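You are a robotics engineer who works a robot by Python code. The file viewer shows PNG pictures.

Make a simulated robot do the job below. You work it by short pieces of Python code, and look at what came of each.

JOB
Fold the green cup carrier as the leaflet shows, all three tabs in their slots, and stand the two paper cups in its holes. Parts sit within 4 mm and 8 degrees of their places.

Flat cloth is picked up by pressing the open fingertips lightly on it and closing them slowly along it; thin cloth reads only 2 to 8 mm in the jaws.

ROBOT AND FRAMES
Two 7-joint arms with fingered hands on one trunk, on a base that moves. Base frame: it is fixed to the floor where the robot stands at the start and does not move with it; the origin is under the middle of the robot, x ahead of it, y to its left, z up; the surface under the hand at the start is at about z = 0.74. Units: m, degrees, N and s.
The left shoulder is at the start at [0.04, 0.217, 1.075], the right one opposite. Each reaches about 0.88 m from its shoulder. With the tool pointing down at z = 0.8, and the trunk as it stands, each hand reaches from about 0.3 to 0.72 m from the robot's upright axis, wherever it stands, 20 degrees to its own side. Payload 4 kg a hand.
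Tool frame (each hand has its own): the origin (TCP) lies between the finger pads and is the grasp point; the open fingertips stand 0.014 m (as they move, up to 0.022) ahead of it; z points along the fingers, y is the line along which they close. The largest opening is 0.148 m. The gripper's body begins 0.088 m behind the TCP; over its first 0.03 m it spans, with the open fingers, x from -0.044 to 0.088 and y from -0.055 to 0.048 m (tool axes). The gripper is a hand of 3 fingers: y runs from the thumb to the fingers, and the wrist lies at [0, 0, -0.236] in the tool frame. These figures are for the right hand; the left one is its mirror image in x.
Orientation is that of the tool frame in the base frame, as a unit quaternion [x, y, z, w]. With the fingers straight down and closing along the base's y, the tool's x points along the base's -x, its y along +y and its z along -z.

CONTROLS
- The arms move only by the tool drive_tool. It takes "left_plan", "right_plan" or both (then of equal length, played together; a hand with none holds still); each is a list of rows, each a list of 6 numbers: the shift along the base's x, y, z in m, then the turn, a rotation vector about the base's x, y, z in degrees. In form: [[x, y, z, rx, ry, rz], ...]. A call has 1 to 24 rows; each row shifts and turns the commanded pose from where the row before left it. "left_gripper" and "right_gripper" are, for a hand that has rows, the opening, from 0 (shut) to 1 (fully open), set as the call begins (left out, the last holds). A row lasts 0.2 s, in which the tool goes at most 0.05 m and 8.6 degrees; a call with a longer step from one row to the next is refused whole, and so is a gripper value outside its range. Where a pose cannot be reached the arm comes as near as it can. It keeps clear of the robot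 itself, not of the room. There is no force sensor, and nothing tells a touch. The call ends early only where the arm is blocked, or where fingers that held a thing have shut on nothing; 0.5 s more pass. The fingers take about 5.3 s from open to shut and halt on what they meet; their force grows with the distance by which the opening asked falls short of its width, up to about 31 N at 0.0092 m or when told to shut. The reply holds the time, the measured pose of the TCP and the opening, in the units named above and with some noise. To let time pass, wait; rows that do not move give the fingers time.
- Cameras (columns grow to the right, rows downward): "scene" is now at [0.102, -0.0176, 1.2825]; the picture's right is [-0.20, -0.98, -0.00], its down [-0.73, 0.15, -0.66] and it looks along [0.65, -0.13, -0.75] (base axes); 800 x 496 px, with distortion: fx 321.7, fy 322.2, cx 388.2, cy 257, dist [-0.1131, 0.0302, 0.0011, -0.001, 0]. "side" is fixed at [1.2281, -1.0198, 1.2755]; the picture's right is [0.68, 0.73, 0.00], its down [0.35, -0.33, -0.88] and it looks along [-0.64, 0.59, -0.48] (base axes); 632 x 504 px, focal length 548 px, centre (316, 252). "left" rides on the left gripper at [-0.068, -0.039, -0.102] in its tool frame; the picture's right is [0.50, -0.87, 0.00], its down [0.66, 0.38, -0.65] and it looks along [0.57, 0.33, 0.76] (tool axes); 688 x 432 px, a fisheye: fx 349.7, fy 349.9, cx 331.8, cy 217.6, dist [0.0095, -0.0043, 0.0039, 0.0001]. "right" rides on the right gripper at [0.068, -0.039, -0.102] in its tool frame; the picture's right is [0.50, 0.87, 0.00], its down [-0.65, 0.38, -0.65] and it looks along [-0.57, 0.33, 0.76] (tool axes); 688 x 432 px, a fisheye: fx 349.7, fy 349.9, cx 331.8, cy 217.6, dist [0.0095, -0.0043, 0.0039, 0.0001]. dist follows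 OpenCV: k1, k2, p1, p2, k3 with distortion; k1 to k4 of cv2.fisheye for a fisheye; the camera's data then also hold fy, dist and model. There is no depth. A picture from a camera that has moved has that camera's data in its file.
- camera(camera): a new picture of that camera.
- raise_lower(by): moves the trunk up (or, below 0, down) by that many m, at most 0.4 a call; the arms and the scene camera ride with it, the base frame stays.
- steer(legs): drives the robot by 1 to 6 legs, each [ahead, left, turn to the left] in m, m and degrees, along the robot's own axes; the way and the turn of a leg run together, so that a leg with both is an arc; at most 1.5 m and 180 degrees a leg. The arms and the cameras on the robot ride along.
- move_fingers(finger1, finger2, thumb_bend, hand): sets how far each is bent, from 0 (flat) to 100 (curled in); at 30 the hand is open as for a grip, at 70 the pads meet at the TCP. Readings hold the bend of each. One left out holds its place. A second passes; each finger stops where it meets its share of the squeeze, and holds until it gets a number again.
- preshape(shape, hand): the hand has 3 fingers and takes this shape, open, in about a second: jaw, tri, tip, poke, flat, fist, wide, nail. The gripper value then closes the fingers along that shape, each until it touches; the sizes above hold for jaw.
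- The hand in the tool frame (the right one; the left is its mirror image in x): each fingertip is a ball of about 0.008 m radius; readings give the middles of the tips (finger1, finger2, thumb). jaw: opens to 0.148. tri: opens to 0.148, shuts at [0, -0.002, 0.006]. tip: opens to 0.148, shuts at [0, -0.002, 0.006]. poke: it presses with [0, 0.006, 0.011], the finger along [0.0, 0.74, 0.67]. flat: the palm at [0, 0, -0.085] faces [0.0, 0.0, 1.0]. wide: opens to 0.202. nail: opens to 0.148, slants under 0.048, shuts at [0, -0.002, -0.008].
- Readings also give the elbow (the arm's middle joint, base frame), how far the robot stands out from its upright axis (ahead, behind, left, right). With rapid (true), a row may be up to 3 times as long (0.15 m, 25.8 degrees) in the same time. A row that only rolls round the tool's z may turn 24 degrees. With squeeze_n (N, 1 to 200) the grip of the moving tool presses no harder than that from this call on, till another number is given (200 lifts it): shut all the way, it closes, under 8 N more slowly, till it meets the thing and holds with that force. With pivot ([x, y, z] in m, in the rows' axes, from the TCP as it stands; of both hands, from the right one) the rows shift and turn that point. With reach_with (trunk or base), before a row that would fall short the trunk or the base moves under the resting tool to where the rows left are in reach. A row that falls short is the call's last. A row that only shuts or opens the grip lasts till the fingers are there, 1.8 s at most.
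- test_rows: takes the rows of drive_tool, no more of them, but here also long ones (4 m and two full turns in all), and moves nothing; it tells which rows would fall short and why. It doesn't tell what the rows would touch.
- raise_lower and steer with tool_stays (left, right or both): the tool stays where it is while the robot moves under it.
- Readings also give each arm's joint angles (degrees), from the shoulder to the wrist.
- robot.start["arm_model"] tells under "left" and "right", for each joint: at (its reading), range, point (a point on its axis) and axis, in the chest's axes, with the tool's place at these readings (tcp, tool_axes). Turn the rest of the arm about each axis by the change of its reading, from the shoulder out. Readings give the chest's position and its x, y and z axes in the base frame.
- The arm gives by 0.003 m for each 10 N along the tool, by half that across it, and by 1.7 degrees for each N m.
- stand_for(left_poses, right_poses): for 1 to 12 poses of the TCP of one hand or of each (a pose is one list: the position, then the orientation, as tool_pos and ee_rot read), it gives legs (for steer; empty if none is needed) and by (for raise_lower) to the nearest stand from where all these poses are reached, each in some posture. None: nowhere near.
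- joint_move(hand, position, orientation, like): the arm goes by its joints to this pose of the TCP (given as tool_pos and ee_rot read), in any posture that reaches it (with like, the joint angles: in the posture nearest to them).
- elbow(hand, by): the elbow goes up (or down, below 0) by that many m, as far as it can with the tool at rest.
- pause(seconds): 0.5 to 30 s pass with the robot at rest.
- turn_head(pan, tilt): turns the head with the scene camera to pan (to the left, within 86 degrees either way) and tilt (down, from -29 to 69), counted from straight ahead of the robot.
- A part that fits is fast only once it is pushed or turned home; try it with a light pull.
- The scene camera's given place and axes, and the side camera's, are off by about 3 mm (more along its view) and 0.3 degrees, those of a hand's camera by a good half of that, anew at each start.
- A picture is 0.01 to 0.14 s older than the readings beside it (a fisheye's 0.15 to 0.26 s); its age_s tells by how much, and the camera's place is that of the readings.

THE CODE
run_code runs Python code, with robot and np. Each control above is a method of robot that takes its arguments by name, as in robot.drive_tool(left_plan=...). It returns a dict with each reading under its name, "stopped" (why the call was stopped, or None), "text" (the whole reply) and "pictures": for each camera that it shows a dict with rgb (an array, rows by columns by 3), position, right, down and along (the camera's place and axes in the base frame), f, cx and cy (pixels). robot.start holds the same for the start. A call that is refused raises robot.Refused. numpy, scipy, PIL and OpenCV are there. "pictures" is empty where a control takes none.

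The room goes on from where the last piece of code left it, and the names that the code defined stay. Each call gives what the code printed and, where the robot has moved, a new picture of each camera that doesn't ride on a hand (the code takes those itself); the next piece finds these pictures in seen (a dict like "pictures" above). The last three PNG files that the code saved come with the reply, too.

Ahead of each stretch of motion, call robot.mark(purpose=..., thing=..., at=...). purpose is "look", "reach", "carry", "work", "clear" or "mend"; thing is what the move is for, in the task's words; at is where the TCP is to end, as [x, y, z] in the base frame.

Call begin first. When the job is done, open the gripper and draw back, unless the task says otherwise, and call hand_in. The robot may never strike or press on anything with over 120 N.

Request:
begin()

```text
The code runs in /workdir/runs/start0.
clock: 0.0
left_tool_pos: [0.4515, 0.0202, 1.0295]
left_ee_rot: [-0.001, 1.0, 0.001, -0.001]
left_gripper_width: 0.1478
left_shape: jaw
left_bend: [30.0, 30.0, 30.0]
left_fingertips: [[-0.0706, 0.0409, 0.0063], [0.0706, 0.0418, 0.0053], [0.0009, -0.0818, 0.0062]]
left_joint angles: [114.9, 15.6, -89.2, 92.7, -105.7, 118.3, -51.3]
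left_elbow: [0.3667, 0.2867, 1.2256]
right_tool_pos: [0.4032, -0.3639, 1.0475]
right_ee_rot: [0.0, 1.0, 0.001, -0.001]
right_gripper_width: 0.148
right_shape: jaw
right_bend: [30.0, 30.0, 30.0]
right_fingertips: [[0.0709, 0.041, 0.0059], [-0.0712, 0.0409, 0.0061], [0.0004, -0.0821, 0.0059]]
right_joint angles: [-13.7, 141.1, 13.0, 105.9, -67.9, 86.2, 85.8]
right_elbow: [0.1347, -0.4426, 1.3476]
trunk travel left (down, up): [-0.244, 0.262]
robot x, y, heading: [0.0021, 0.0038, 0.3]
stands out: [0.547, 0.276, 0.342, 0.52]
chest position: [0.0038, -0.001, 1.0729]
chest axes: [[1.0, 0.0, -0.004], [0.0, 1.0, 0.0013], [0.004, -0.0013, 1.0]]
head pan, tilt: [-11.8, 48.3]
at 0 s; pictures: scene, side
```

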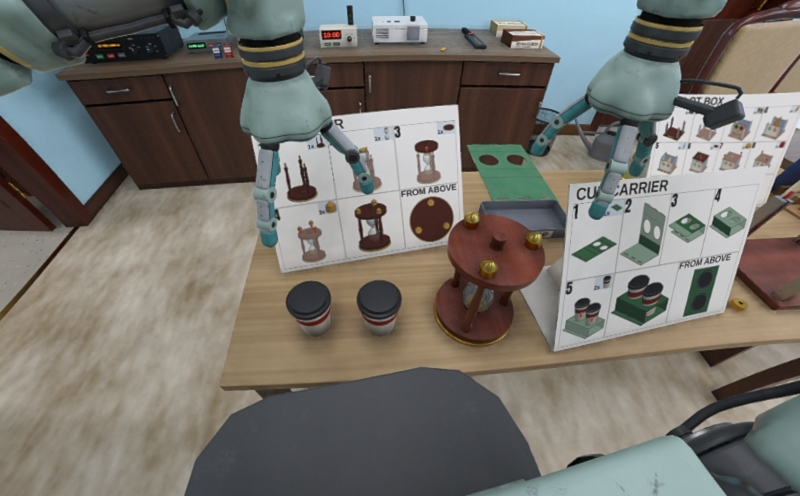

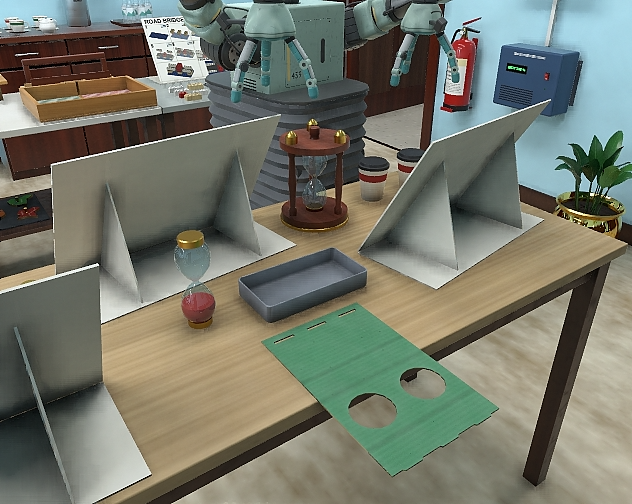

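```python
from PIL import Image
import cv2, json
S=robot.start
print(S.keys())
print(S['text'][:3000])
print(S['arm_model'])
for k,p in S['pictures'].items():
    print(k,{a:b for a,b in p.items() if a!='rgb'})
def crop(p,box,s,name):
    im=Image.fromarray(p['rgb']).crop(box)
    im=im.resize((int(im.width*s),int(im.height*s)),Image.LANCZOS); im.save(name)
crop(S['pictures']['scene'],(540,160,780,360),5,'a.png')
crop(S['pictures']['side'],(230,240,520,490),4,'b.png')
crop(S['pictures']['scene'],(440,120,600,250),6,'c.png')
```

```text
dict_keys(['stopped', 'text', 'clock', 'left_tool_pos', 'left_ee_rot', 'left_gripper_width', 'left_shape', 'left_bend', 'left_fingertips', 'left_joint angles', 'left_elbow', 'right_tool_pos', 'right_ee_rot', 'right_gripper_width', 'right_shape', 'right_bend', 'right_fingertips', 'right_joint angles', 'right_elbow', 'trunk travel left (down, up)', 'robot x, y, heading', 'stands out', 'chest position', 'chest axes', 'head pan, tilt', 'pictures', 'arm_model'])
clock: 0.0
left_tool_pos: [0.4515, 0.0202, 1.0295]
left_ee_rot: [-0.001, 1.0, 0.001, -0.001]
left_gripper_width: 0.1478
left_shape: jaw
left_bend: [30.0, 30.0, 30.0]
left_fingertips: [[-0.0706, 0.0409, 0.0063], [0.0706, 0.0418, 0.0053], [0.0009, -0.0818, 0.0062]]
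left_joint angles: [114.9, 15.6, -89.2, 92.7, -105.7, 118.3, -51.3]
left_elbow: [0.3667, 0.2867, 1.2256]
right_tool_pos: [0.4032, -0.3639, 1.0475]
right_ee_rot: [0.0, 1.0, 0.001, -0.001]
right_gripper_width: 0.148
right_shape: jaw
right_bend: [30.0, 30.0, 30.0]
right_fingertips: [[0.0709, 0.041, 0.0059], [-0.0712, 0.0409, 0.0061], [0.0004, -0.0821, 0.0059]]
right_joint angles: [-13.7, 141.1, 13.0, 105.9, -67.9, 86.2, 85.8]
right_elbow: [0.1347, -0.4426, 1.3476]
trunk travel left (down, up): [-0.244, 0.262]
robot x, y, heading: [0.0021, 0.0038, 0.3]
stands out: [0.547, 0.276, 0.342, 0.52]
chest position: [0.0038, -0.001, 1.0729]
chest axes: [[1.0, 0.0, -0.004], [0.0, 1.0, 0.0013], [0.004, -0.0013, 1.0]]
head pan, tilt: [-11.8, 48.3]
{'left': {'at': [114.89, 15.61, -89.18, 92.74, -105.73, 118.35, -51.34], 'range': [[-66.0, 170.0], [-23.0, 147.0], [-147.0, 147.0], [2.0, 144.0], [-164.0, 164.0], [-164.0, 164.0], [-172.0, 172.0]], 'point': [[0.0357, 0.1478, 0.0008], [0.0357, 0.2179, 0.0007], [0.1313, 0.2474, 0.0454], [0.3614, 0.2874, 0.1537], [0.4053, 0.2075, 0.1758], [0.4423, 0.0234, 0.1963], [0.4426, 0.0233, 0.1414]], 'axis': [[0.0, -1.0, 0.0013], [-0.4244, 0.0011, 0.9055], [-0.8721, -0.2695, -0.4084], [0.4278, -0.0149, -0.9037], [-0.1956, 0.9746, -0.1087], [0.5372, 0.6771, 0.5029], [-0.007, 0.0015, 1.0]], 'slides': [False, False, False, False, False, False, False], 'tcp': [0.4439, 0.023, -0.0393], 'tool_axes': [[-1.0, -0.0003, -0.007], [-0.0003, 1.0, -0.0015], [0.007, -0.0015, -1.0]]}, 'right': {'at': [-13.72, 141.08, 13.03, 105.86, -67.88, 86.24, 85.78], 'range': [[-66.0, 170.0], [-23.0, 147.0], [-147.0, 147.0], [2.0, 144.0], [-164.0, 164.0], [-164.0, 164.0], [-172.0, 172.0]], 'point': [[0.0357, -0.1451, 0.0011], [0.0357, -0.2152, 0.0012], [0.0556, -0.2839, 0.0842], [0.1315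, -0.4391, 0.2751], [0.2242, -0.4255, 0.2702], [0.393, -0.3613, 0.2148], [0.3934, -0.3613, 0.1598]], 'axis': [[0.0, -1.0, 0.0013], [-0.9724, 0.0003, 0.2334], [0.1815, -0.6273, 0.7573], [-0.0764, 0.7588, 0.6469], [0.8935, 0.3401, -0.2934], [0.0669, 0.8632, -0.5004], [0.0069, -0.0008, -1.0]], 'slides': [False, False, False, False, False, False, False], 'tcp': [0.3946, -0.3615, -0.0209], 'tool_axes': [[-1.0, -0.0002, -0.0069], [-0.0002, 1.0, -0.0008], [0.0069, -0.0008, -1.0]]}}
scene {'position': array([ 0.102 , -0.0176,  1.2825]), 'right': array([-2.042e-01, -9.789e-01, -4.000e-04]), 'down': array([-0.7336,  0.1533, -0.6621]), 'along': array([ 0.6482, -0.1349, -0.7494]), 'f': 321.7, 'cx': 388.2, 'cy': 257.0, 'fy': 322.2, 'dist': array([-0.1131,  0.0302,  0.0011, -0.001 ,  0.    ]), 'model': 'radial', 'age_s': 0.082}
right {'position': array([ 0.3352, -0.404 ,  1.1503]), 'right': array([-0.5005,  0.8657,  0.0012]), 'down': array([0.6556, 0.3782, 0.6536]), 'along': array([ 0.5654,  0.3279, -0.7568]), 'f': 349.7, 'cx': 331.8, 'cy': 217.6, 'fy': 349.9, 'dist': array([ 0.0095, -0.0043,  0.0039,  0.0001]), 'model': 'fisheye', 'age_s': 0.169}
left {'position': array([ 0.52  , -0.0184,  1.1312]), 'right': array([-0.4996, -0.8663, -0.002 ]), 'down': array([-0.6553,  0.3764,  0.655 ]), 'along': array([-0.5666,  0.3285, -0.7557]), 'f': 349.7, 'cx': 331.8, 'cy': 217.6, 'fy': 349.9, 'dist': array([ 0.0095, -0.0043,  0.0039,  0.0001]), 'model': 'fisheye', 'age_s': 0.176}
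side {'position': array([ 1.2281, -1.0198,  1.2755]), 'right': array([0.6784, 0.7347, 0.    ]), 'down': array([ 0.3546, -0.3275, -0.8758]), 'along': array([-0.6434,  0.5942, -0.4827]), 'f': 547.6, 'cx': 316.0, 'cy': 252.0, 'age_s': 0.08}
at 0 s; pictures: a.png, b.png, c.png
```

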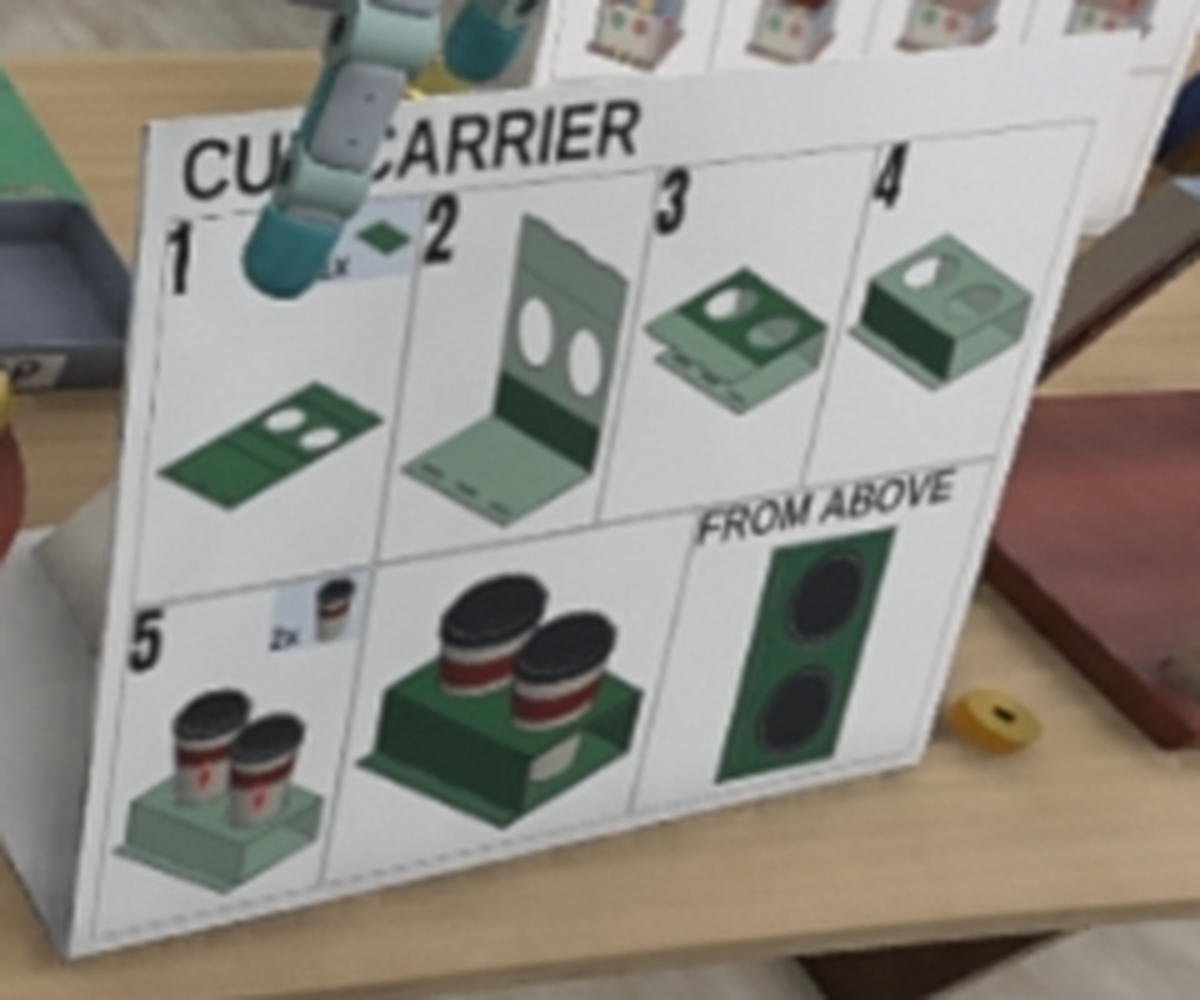

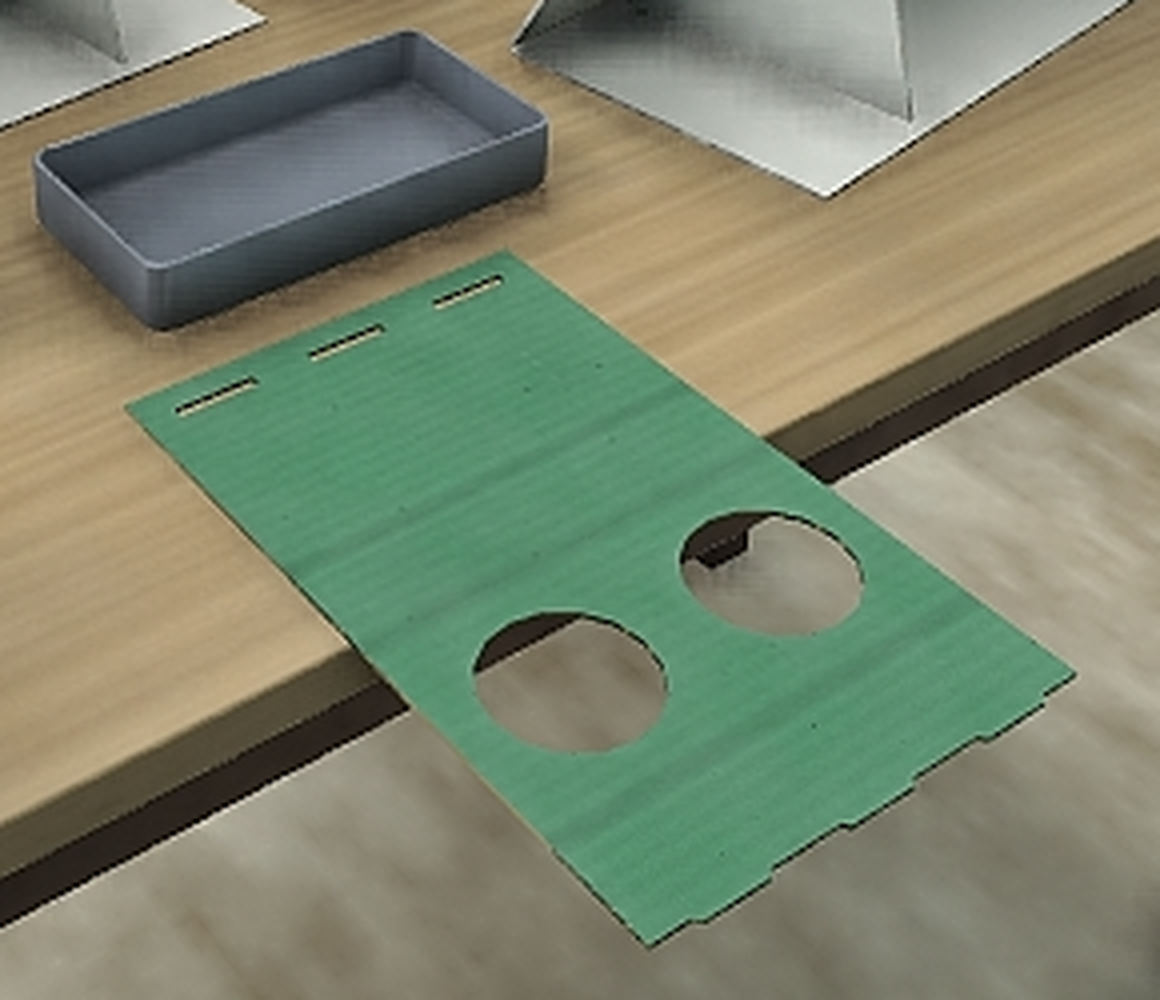

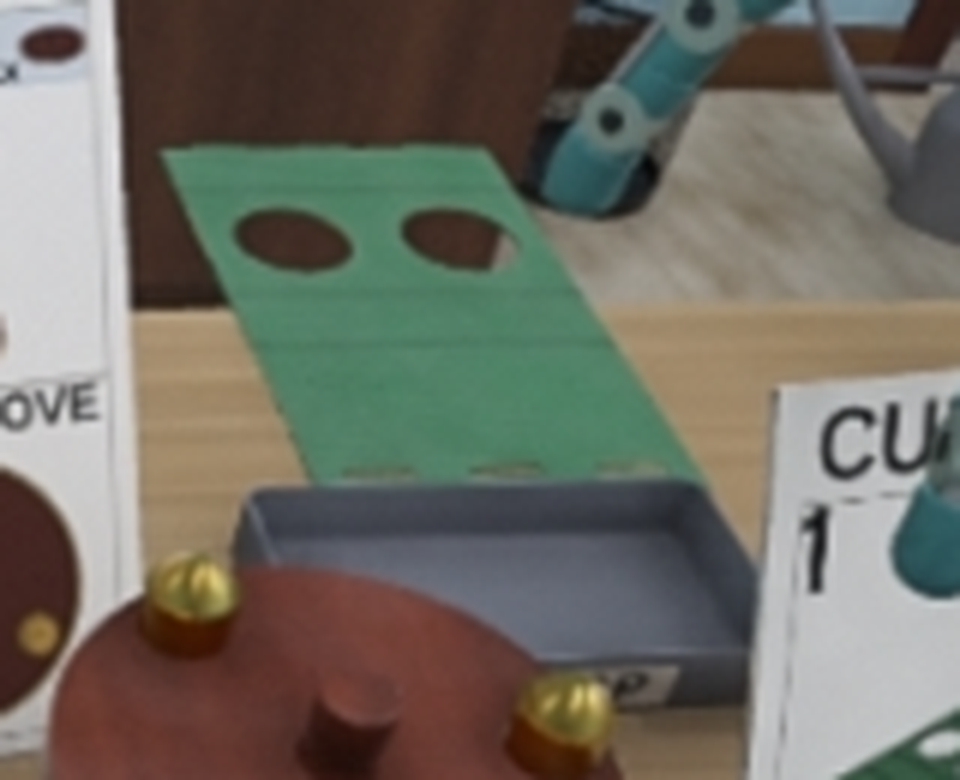

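```python
from scipy.spatial.transform import Rotation as R
np.set_printoptions(precision=4,suppress=True,linewidth=150)
def KD(p):
    K=np.array([[p['f'],0,p['cx']],[0,p.get('fy',p['f']),p['cy']],[0,0,1.]])
    return K,np.array(p.get('dist',np.zeros(5)),float)
def ray(p,uv):
    K,D=KD(p); pt=np.array(uv,float).reshape(-1,1,2)
    n=(cv2.fisheye.undistortPoints(pt,K,D) if p.get('model')=='fisheye' else cv2.undistortPointsIter(pt,K,D,None,None,(3,100,1e-9))).reshape(-1,2)
    d=n[:,:1]*p['right']+n[:,1:]*p['down']+p['along']
    return d/np.linalg.norm(d,axis=1,keepdims=True)
def onz(p,uv,z):
    d=ray(p,uv); o=np.array(p['position'])
    return o+d*((z-o[2])/d[:,2:])
def proj(p,P):
    K,D=KD(p); P=np.array(P,float).reshape(-1,3)-p['position']
    C=np.stack([P@p['right'],P@p['down'],P@p['along']],1)
    if p.get('model')=='fisheye':
        r=np.hypot(C[:,0],C[:,1]); th=np.arctan2(r,C[:,2]); td=th*(1+D[0]*th**2+D[1]*th**4+D[2]*th**6+D[3]*th**8)
        return np.stack([K[0,0]*td*C[:,0]/r+K[0,2],K[1,1]*td*C[:,1]/r+K[1,2]],1)
    return cv2.projectPoints(C.reshape(-1,1,3),np.zeros(3),np.zeros(3),K,D)[0].reshape(-1,2)
def tri(obs):
    A=np.zeros((3,3));b=np.zeros(3)
    for p,uv in obs:
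        d=ray(p,uv)[0];M=np.eye(3)-np.outer(d,d);A+=M;b+=M@p['position']
    X=np.linalg.solve(A,b)
    return X,[np.linalg.norm(np.cross(X-p['position'],ray(p,uv)[0])) for p,uv in obs]
sc=S['pictures']['scene'];sd=S['pictures']['side']
def ub(x,y):return (230+(x+.5)/4-.5,240+(y+.5)/4-.5)
def uc(x,y):return (440+(x+.5)/6-.5,120+(y+.5)/6-.5)
print(tri([(sd,ub(1077,675)),(sc,uc(161,151))]))
print(tri([(sd,ub(651,946)),(sc,uc(486,148))]))
print(tri([(sd,ub(772,573)),(sc,uc(294,240))]))
print(tri([(sd,ub(571,682)),(sc,uc(461,239))]))
for n,pt in dict(c0=(124,407),c1=(505,249),c2=(1077,675),c3=(651,946),f1a=(288,572),f1b=(688,386),f2a=(358,647),f2b=(776,450),f3a=(552,838),f3b=(968,595),h1=(772,573),h2=(571,682),s1a=(176,411),s1b=(256,380),s2a=(309,358),s2b=(383,328),s3a=(433,306),s3b=(503,279),e1=(0,838),e2=(1160,240),t1=(690,921),t2=(773,875),t3=(840,826),t4=(914,786),t5=(976,739),t6=(1044,700)).items():
    print(n,onz(sd,ub(*pt),0.742))
print('table',onz(sc,[(221,386),(500,367),(799,337),(252,178)],.74),onz(sd,[(628,245),(150,503)],.74))
for k in ['left','right']:
    Image.fromarray(S['pictures'][k]['rgb']).resize((1376,864),Image.LANCZOS).save(k+'.png')
Image.fromarray(sd['rgb']).resize((1264,1008),Image.LANCZOS).save('a.png')
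```

```text
(array([ 1.0001, -0.4737,  0.7427]), [np.float64(0.0033746461859032366), np.float64(0.0033746461859031915)])
(array([ 0.9744, -0.6619,  0.7437]), [np.float64(0.002606515134914913), np.float64(0.002606515134914868)])
(array([ 0.9012, -0.5095,  0.7429]), [np.float64(0.003145811342477145), np.float64(0.003145811342477305)])
(array([ 0.8885, -0.6009,  0.7429]), [np.float64(0.002753134555098992), np.float64(0.002753134555098982)])
c0 [[ 0.6703 -0.622   0.742 ]]
c1 [[ 0.6953 -0.4337  0.742 ]]
c2 [[ 0.9983 -0.4767  0.742 ]]
c3 [[ 0.9721 -0.663   0.742 ]]
f1a [[ 0.7833 -0.6366  0.742 ]]
f1b [[ 0.8108 -0.4504  0.742 ]]
f2a [[ 0.8268 -0.6434  0.742 ]]
f2b [[ 0.8586 -0.4565  0.742 ]]
f3a [[ 0.926 -0.655  0.742]]
f3b [[ 0.9523 -0.4706  0.742 ]]
h1 [[ 0.8993 -0.5118  0.742 ]]
h2 [[ 0.8864 -0.6026  0.742 ]]
s1a [[ 0.686  -0.6087  0.742 ]]
s1b [[ 0.6922 -0.5731  0.742 ]]
s2a [[ 0.6957 -0.5481  0.742 ]]
s2b [[ 0.7012 -0.5123  0.742 ]]
s3a [[ 0.7042 -0.4864  0.742 ]]
s3b [[ 0.7104 -0.4508  0.742 ]]
e1 [[ 0.8117 -0.7788  0.742 ]]
e2 [[ 0.8842 -0.219   0.742 ]]
t1 [[ 0.9742 -0.6479  0.742 ]]
t2 [[ 0.9804 -0.6167  0.742 ]]
t3 [[ 0.9829 -0.5867  0.742 ]]
t4 [[ 0.9891 -0.5566  0.742 ]]
t5 [[ 0.9914 -0.5256  0.742 ]]
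t6 [[ 0.997  -0.4946  0.742 ]]
table [[ 0.341   0.2262  0.74  ]
 [ 0.2779 -0.2557  0.74  ]
 [ 0.1917 -0.8869  0.74  ]
 [ 0.9608  0.217   0.74  ]] [[ 0.9312  0.1352  0.74  ]
 [ 0.8123 -0.8857  0.74  ]]
at 0 s; pictures: left.png, right.png, a.png
```

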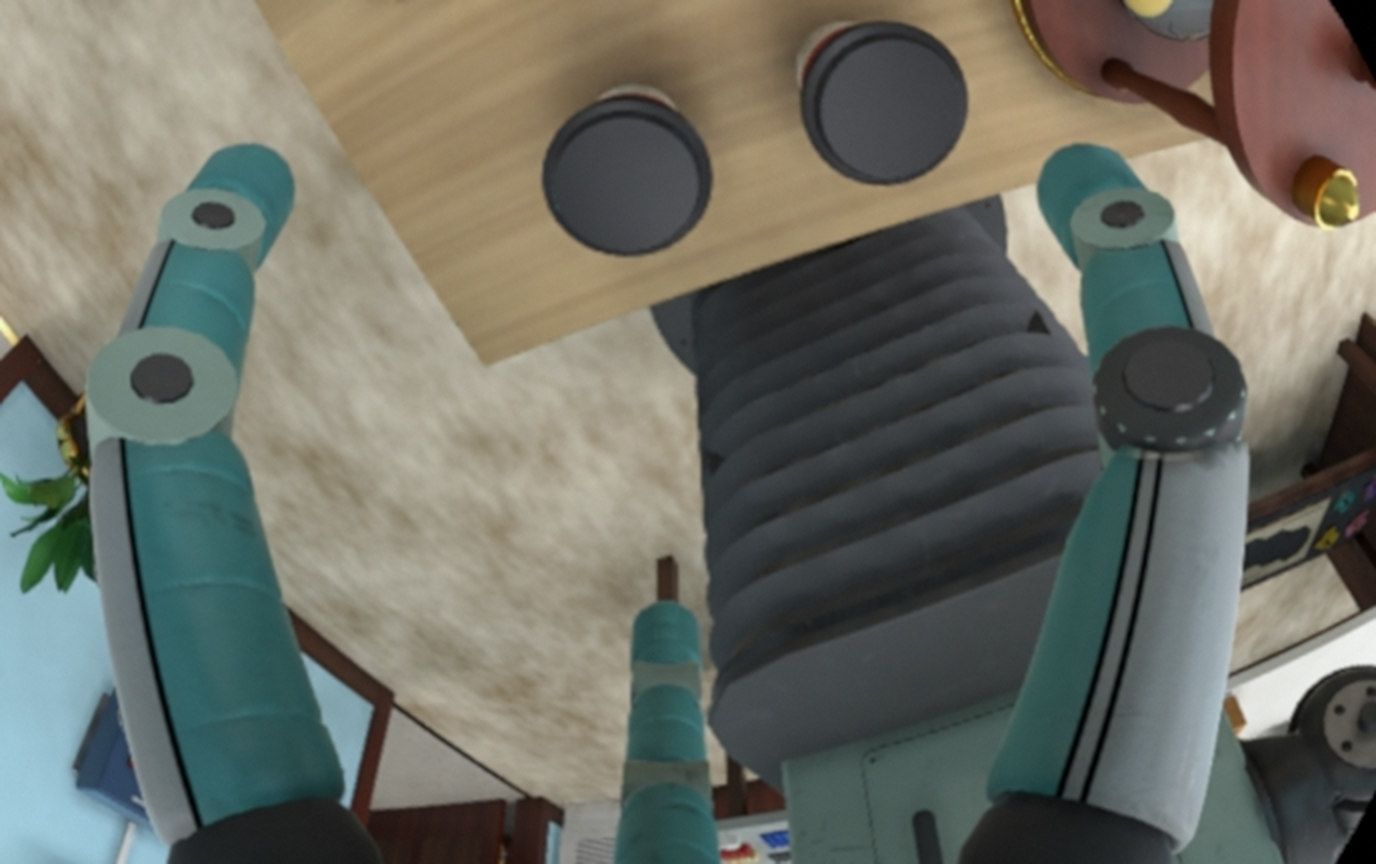

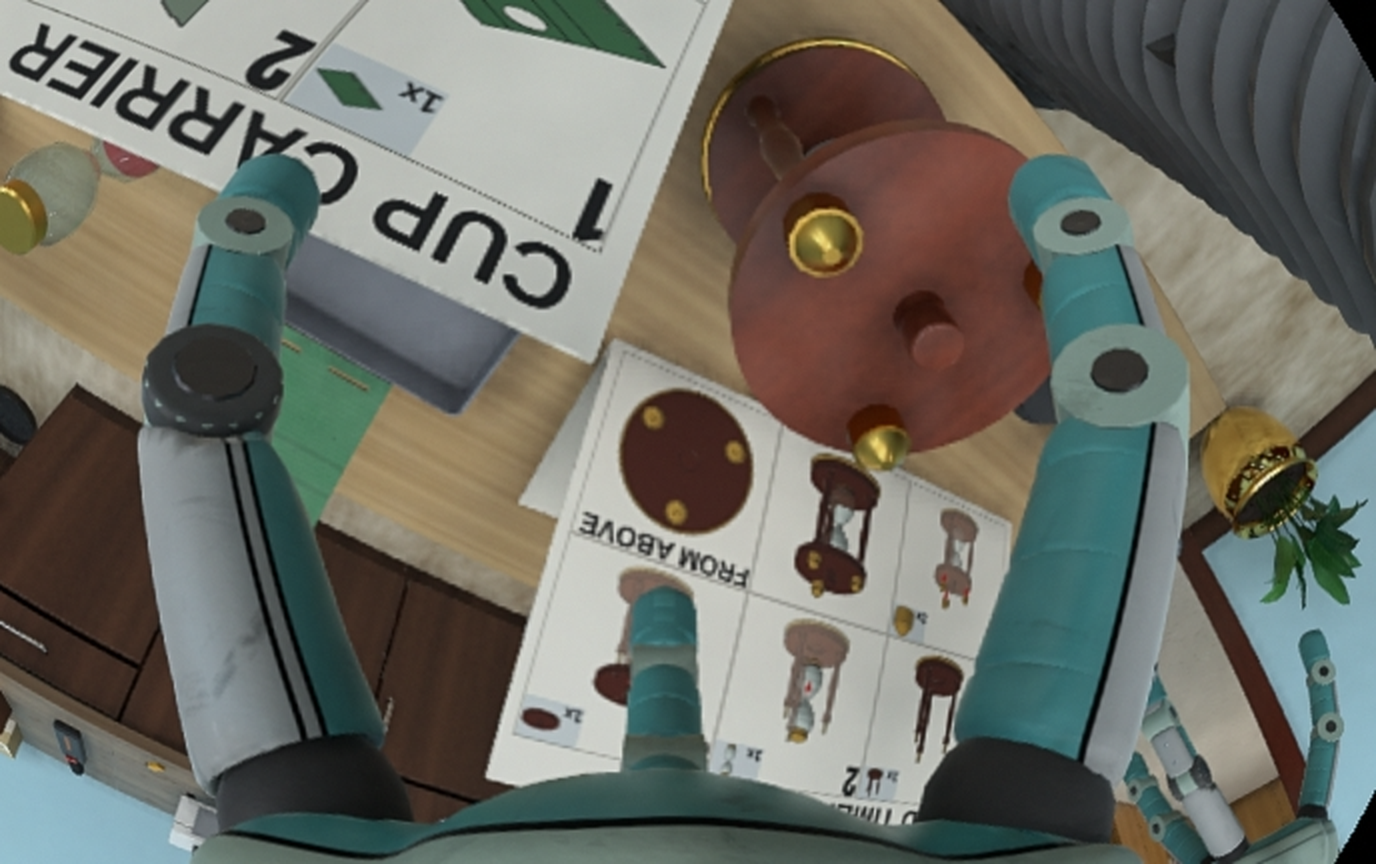

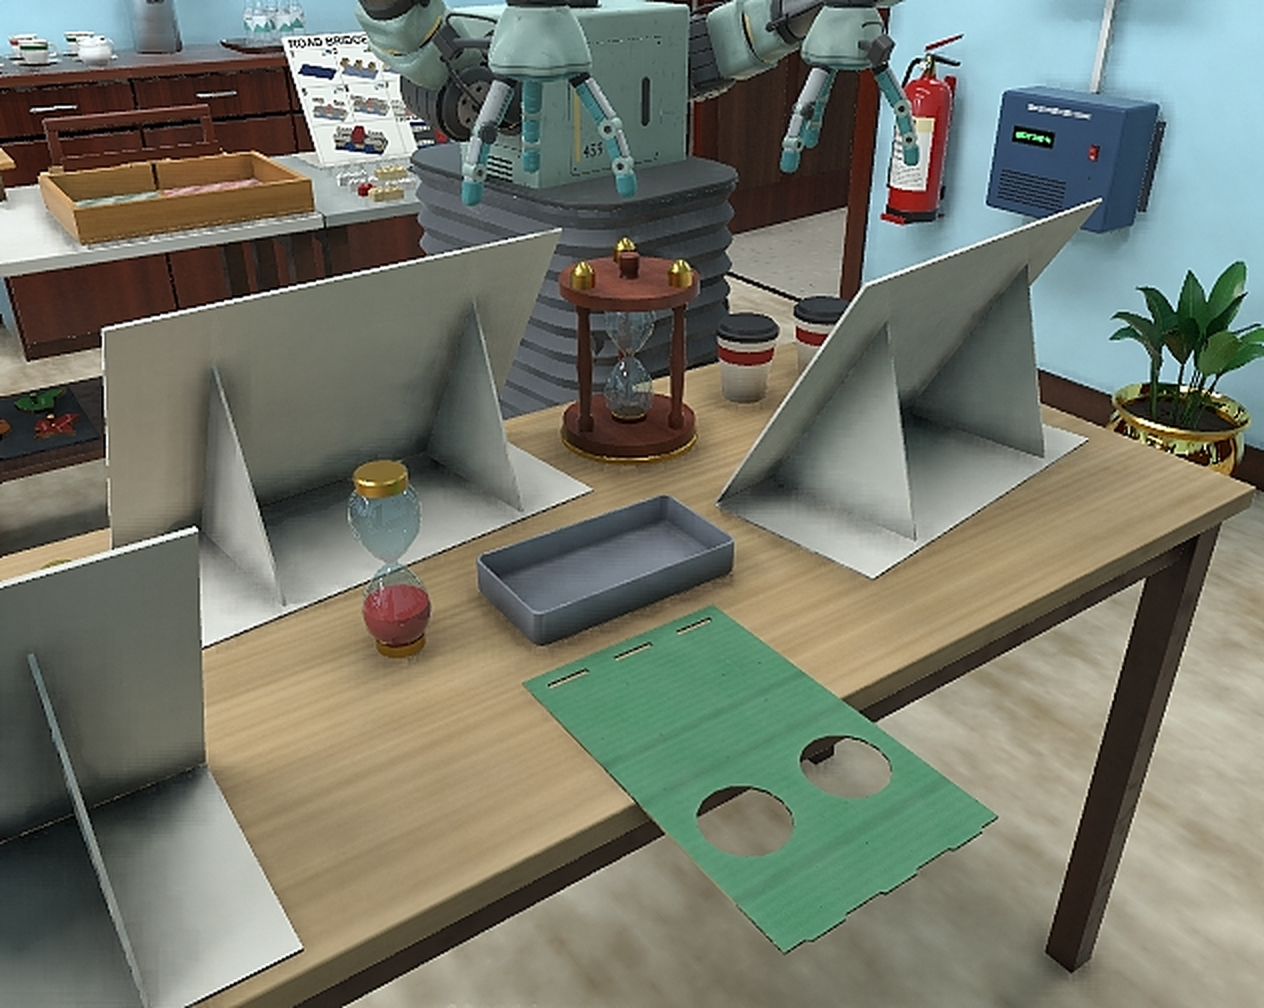

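```python
print('counter floor',onz(sc,[(140,189),(250,184),(470,175),(530,165),(128,177),(75,228),(0,300)],0))
print('wall floor',onz(sd,[(520,200),(556,216),(632,246),(425,160),(535,484),(585,255)],0))
L=S['pictures']['left'];Rr=S['pictures']['right']
for a,b,c in [((309,298),(313.5,90),(411,152.5)),((379,297),(444,54),(374,161.5))]:
    print(tri([(sc,a),(L,b),(sd,c)]))
def topdown(p,z,xr,yr,res):
    xs=np.arange(xr[1],xr[0],-res);ys=np.arange(yr[1],yr[0],-res)
    X,Y=np.meshgrid(xs,ys,indexing='ij');P=np.stack([X,Y,np.full_like(X,z)],-1).reshape(-1,3)
    uv=proj(p,P); d=P-p['position']; cs=d@p['along']/np.linalg.norm(d,axis=1)
    uv[cs<(0.1 if p.get('model')=='fisheye' else 0.45)]=-10
    uv=uv.reshape(*X.shape,2).astype(np.float32)
    return cv2.remap(p['rgb'],uv[...,0],uv[...,1],cv2.INTER_CUBIC)
def grid(im,xr,yr,res,step):
    im=im.copy()
    for x in np.arange(np.ceil(xr[0]/step)*step,xr[1],step):
        r=int((xr[1]-x)/res);cv2.line(im,(0,r),(im.shape[1],r),(255,255,0),1);cv2.putText(im,'%.2f'%x,(2,r-2),0,.4,(255,0,0),1)
    for y in np.arange(np.ceil(yr[0]/step)*step,yr[1],step):
        c=int((yr[1]-y)/res);cv2.line(im,(c,0),(c,im.shape[0]),(255,255,0),1);cv2.putText(im,'%.2f'%y,(c+2,12),0,.4,(255,0,0),1)
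    return im
xr=(-1,3);yr=(-2,2.5)
Image.fromarray(np.hstack([grid(topdown(p,0,xr,yr,.006),xr,yr,.006,.5) for p in (sc,sd)])).save('a.png')
crop(sd,(340,130,440,220),10,'b.png')
crop(sc,(270,260,420,350),8,'c.png')
```

```text
counter floor [[ 2.2065  1.3478  0.    ]
 [ 2.0612  0.5446  0.    ]
 [ 1.8436 -0.9659  0.    ]
 [ 1.8888 -1.4676  0.    ]
 [ 2.3986  1.5004  0.    ]
 [ 1.8667  1.6611  0.    ]
 [ 1.3376  1.8051  0.    ]]
wall floor [[-0.1266  1.8502  0.    ]
 [ 0.1198  1.7937  0.    ]
 [ 0.5384  1.7349  0.    ]
 [-0.9307  2.0038  0.    ]
 [ 0.8966  0.0996  0.    ]
 [ 0.4217  1.4745  0.    ]]
(array([0.4283, 0.0493, 0.8329]), [np.float64(0.0019326347553832999), np.float64(0.005908075908274228), np.float64(0.006369736276032816)])
(array([ 0.4068, -0.0674,  0.832 ]), [np.float64(0.0022576777136721926), np.float64(0.003281808854457811), np.float64(0.004123059130224344)])
at 0 s; pictures: a.png, b.png, c.png
```

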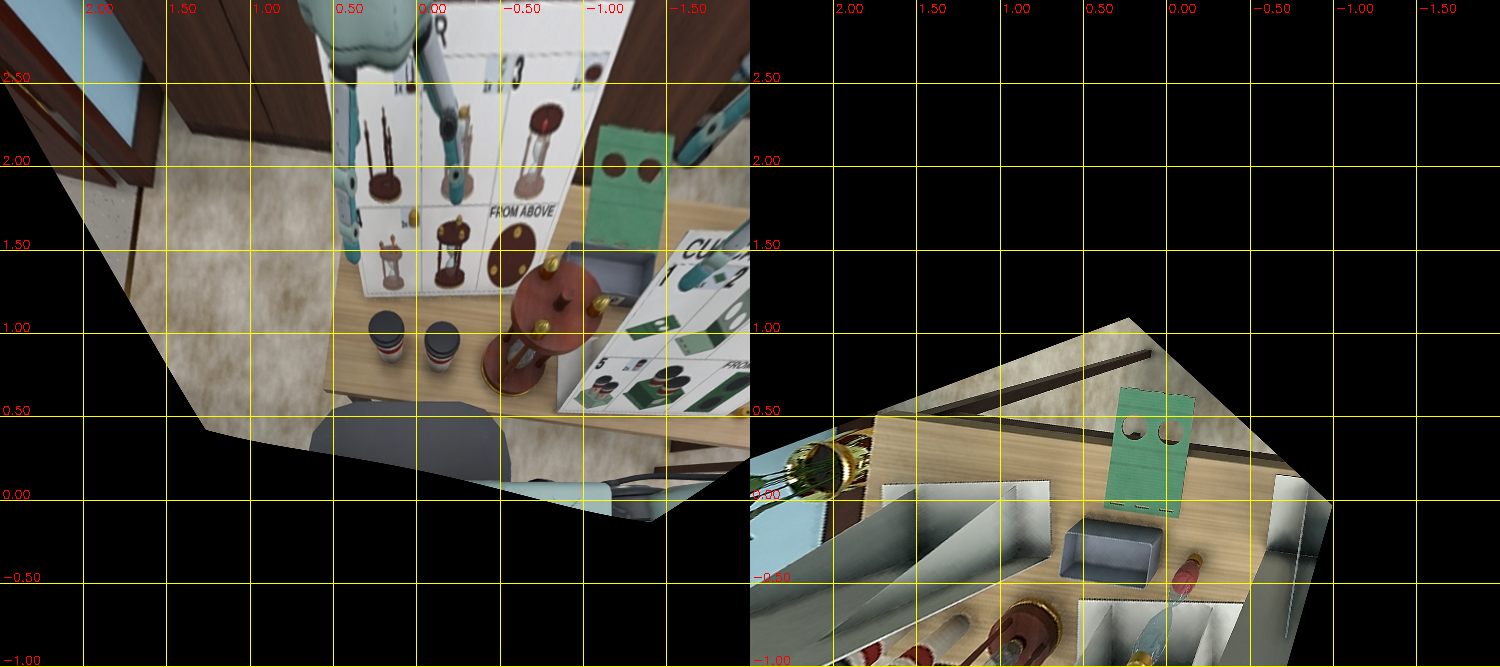

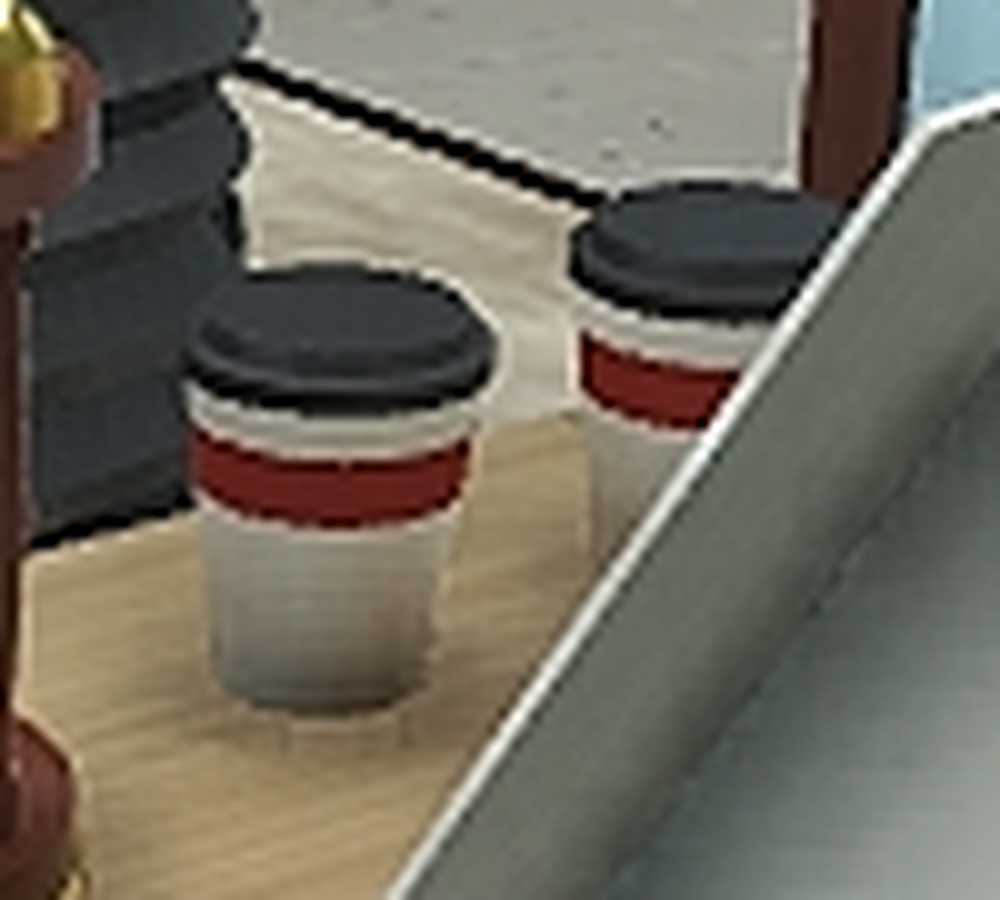

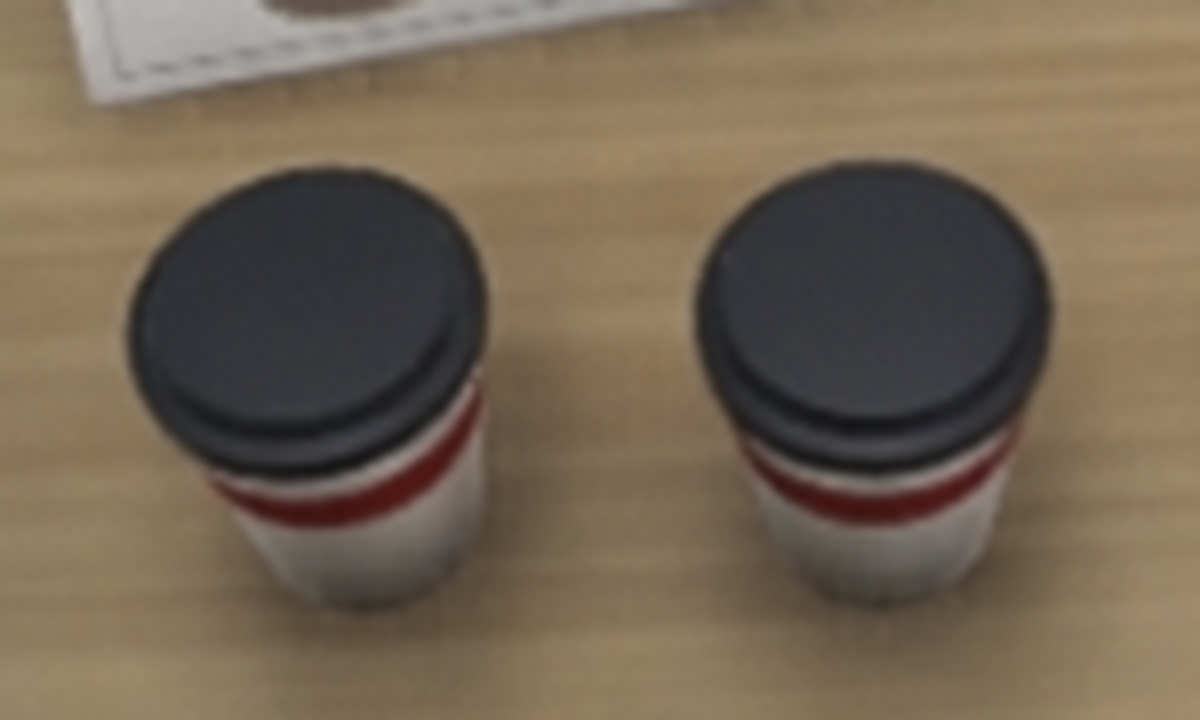

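```python
ang=np.radians(-7.7);A=np.array([np.cos(ang),np.sin(ang),0]);B=np.array([-np.sin(ang),np.cos(ang),0]);Z=np.array([0,0,1.])
RM=np.stack([A,B,Z],1)
def rm(P):return np.array(P)@RM
def wd(P):return np.array(P)@RM.T
def u2(x,y):return ((x+.5)/2-.5,(y+.5)/2-.5)
for n,pt in dict(c0=(522,684),c1=(712,605),c2=(998,817),c3=(785,953),L1a=(718,505),L1b=(873,578),L1c=(1089,440),L3a=(205,765),L3b=(303,948),L3c=(190,1007),L2a=(593,490),L2b=(203,647),tray1=(540,645),tray2=(733,570),hg=(402,645),timer=(629,436),edge1=(640,808),edge2=(845,697),edge3=(1255,489),edge4=(240,1007)).items():
    print(n,rm(onz(sd,u2(*pt),0.742)))
print('L1 top right',[ (rm(x[0]),x[1]) for x in [tri([(sd,u2(866,284)),(sc,(458,104.5))])]])
print('L2 top left',[ (rm(x[0]),x[1]) for x in [tri([(sd,u2(560,230)),(sc,(569,184))])]])
print('L2 top right',[ (rm(x[0]),x[1]) for x in [tri([(sd,u2(103,329)),(sc,(768,166))])]])
for z in (.96,.98,1.0,1.02): print('L3 top',rm(onz(sd,[u2(197,529),u2(0,581)],z)),rm(onz(sc,[(700,94),(799,92.5)],z)))
print('counter top',rm(onz(sc,[(57,75),(230,62),(400,56),(560,57)],.9)))
print('counter floor',rm(onz(sc,[(140,189),(250,184),(470,175)],0)))
# finger geometry from the right hand camera
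Rt=R.from_quat(S['right_ee_rot']).as_matrix();pt=np.array(S['right_tool_pos'])
def fing(p,uv,Rt,pt,dirv):
    o=Rt.T@(p['position']-pt);d=ray(p,uv)[0]@Rt;n=np.cross(dirv,Z);X=o-d*(o@n)/(d@n);return X@dirv,X[2]
f2=np.array([-.866,.5,0])
for q in [(272,192),(243,222),(213,372),(300,770)]:
    print(fing(Rr,u2(*q),Rt,pt,f2))
crop(sd,(170,0,480,130),5,'a.png')
crop(sc,(0,0,400,260),3.5,'b.png')
crop(sc,(500,0,800,240),4,'c.png')
```

```text
c0 [[ 0.7485 -0.5269  0.742 ]]
c1 [[ 0.7479 -0.3376  0.742 ]]
c2 [[ 1.053  -0.3386  0.742 ]]
c3 [[ 1.0522 -0.527   0.742 ]]
L1a [[ 0.6113 -0.2205  0.742 ]]
L1b [[ 0.7973 -0.192   0.742 ]]
L1c [[0.7333 0.2186 0.742 ]]
L3a [[ 0.6996 -0.7557  0.742 ]]
L3b [[ 0.8887 -0.7543  0.742 ]]
L3c [[ 0.8906 -0.8191  0.742 ]]
L2a [[ 0.5121 -0.3061  0.742 ]]
L2b [[ 0.5571 -0.716   0.742 ]]
tray1 [[ 0.7127 -0.4893  0.742 ]]
tray2 [[ 0.7146 -0.2865  0.742 ]]
hg [[ 0.6478 -0.5818  0.742 ]]
timer [[ 0.4264 -0.2011  0.742 ]]
edge1 [[ 0.9096 -0.5287  0.742 ]]
edge2 [[ 0.9042 -0.3325  0.742 ]]
edge3 [[0.9037 0.2566 0.742 ]]
edge4 [[ 0.9064 -0.7966  0.742 ]]
L1 top right [(array([ 0.7582, -0.1973,  1.0055]), [np.float64(0.0013662520152003892), np.float64(0.0013662520152005868)])]
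L2 top left [(array([ 0.4762, -0.3102,  1.0041]), [np.float64(0.0033646327423030686), np.float64(0.00336463274230315)])]
L2 top right [(array([ 0.5209, -0.7261,  1.0043]), [np.float64(0.001966357929645291), np.float64(0.0019663579296453114)])]
L3 top [[ 0.7654 -0.7388  0.96  ]
 [ 0.7614 -0.8401  0.96  ]] [[ 0.9711 -1.0024  0.96  ]
 [ 0.9603 -1.3065  0.96  ]]
L3 top [[ 0.8027 -0.7456  0.98  ]
 [ 0.7989 -0.8405  0.98  ]] [[ 0.9173 -0.9405  0.98  ]
 [ 0.9071 -1.2257  0.98  ]]
L3 top [[ 0.84   -0.7524  1.    ]
 [ 0.8365 -0.8408  1.    ]] [[ 0.8635 -0.8786  1.    ]
 [ 0.854  -1.1449  1.    ]]
L3 top [[ 0.8773 -0.7592  1.02  ]
 [ 0.874  -0.8412  1.02  ]] [[ 0.8097 -0.8166  1.02  ]
 [ 0.8009 -1.0641  1.02  ]]
counter top [[ 1.5118  1.2291  0.9   ]
 [ 1.5147  0.5239  0.9   ]
 [ 1.487  -0.1494  0.9   ]
 [ 1.5046 -0.8266  0.9   ]]
counter floor [[ 2.0061  1.6313  0.    ]
 [ 1.9697  0.8159  0.    ]
 [ 1.9564 -0.7102  0.    ]]
(np.float64(-0.07924809016015694), np.float64(-0.1034368066494147))
(np.float64(-0.0792526010519817), np.float64(-0.10336459712490471))
(np.float64(-0.07935364760022391), np.float64(-0.1032324661696343))
(np.float64(-0.07978949776615445), np.float64(-0.10301485269455822))
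at 0 s; pictures: a.png, b.png, c.png
```

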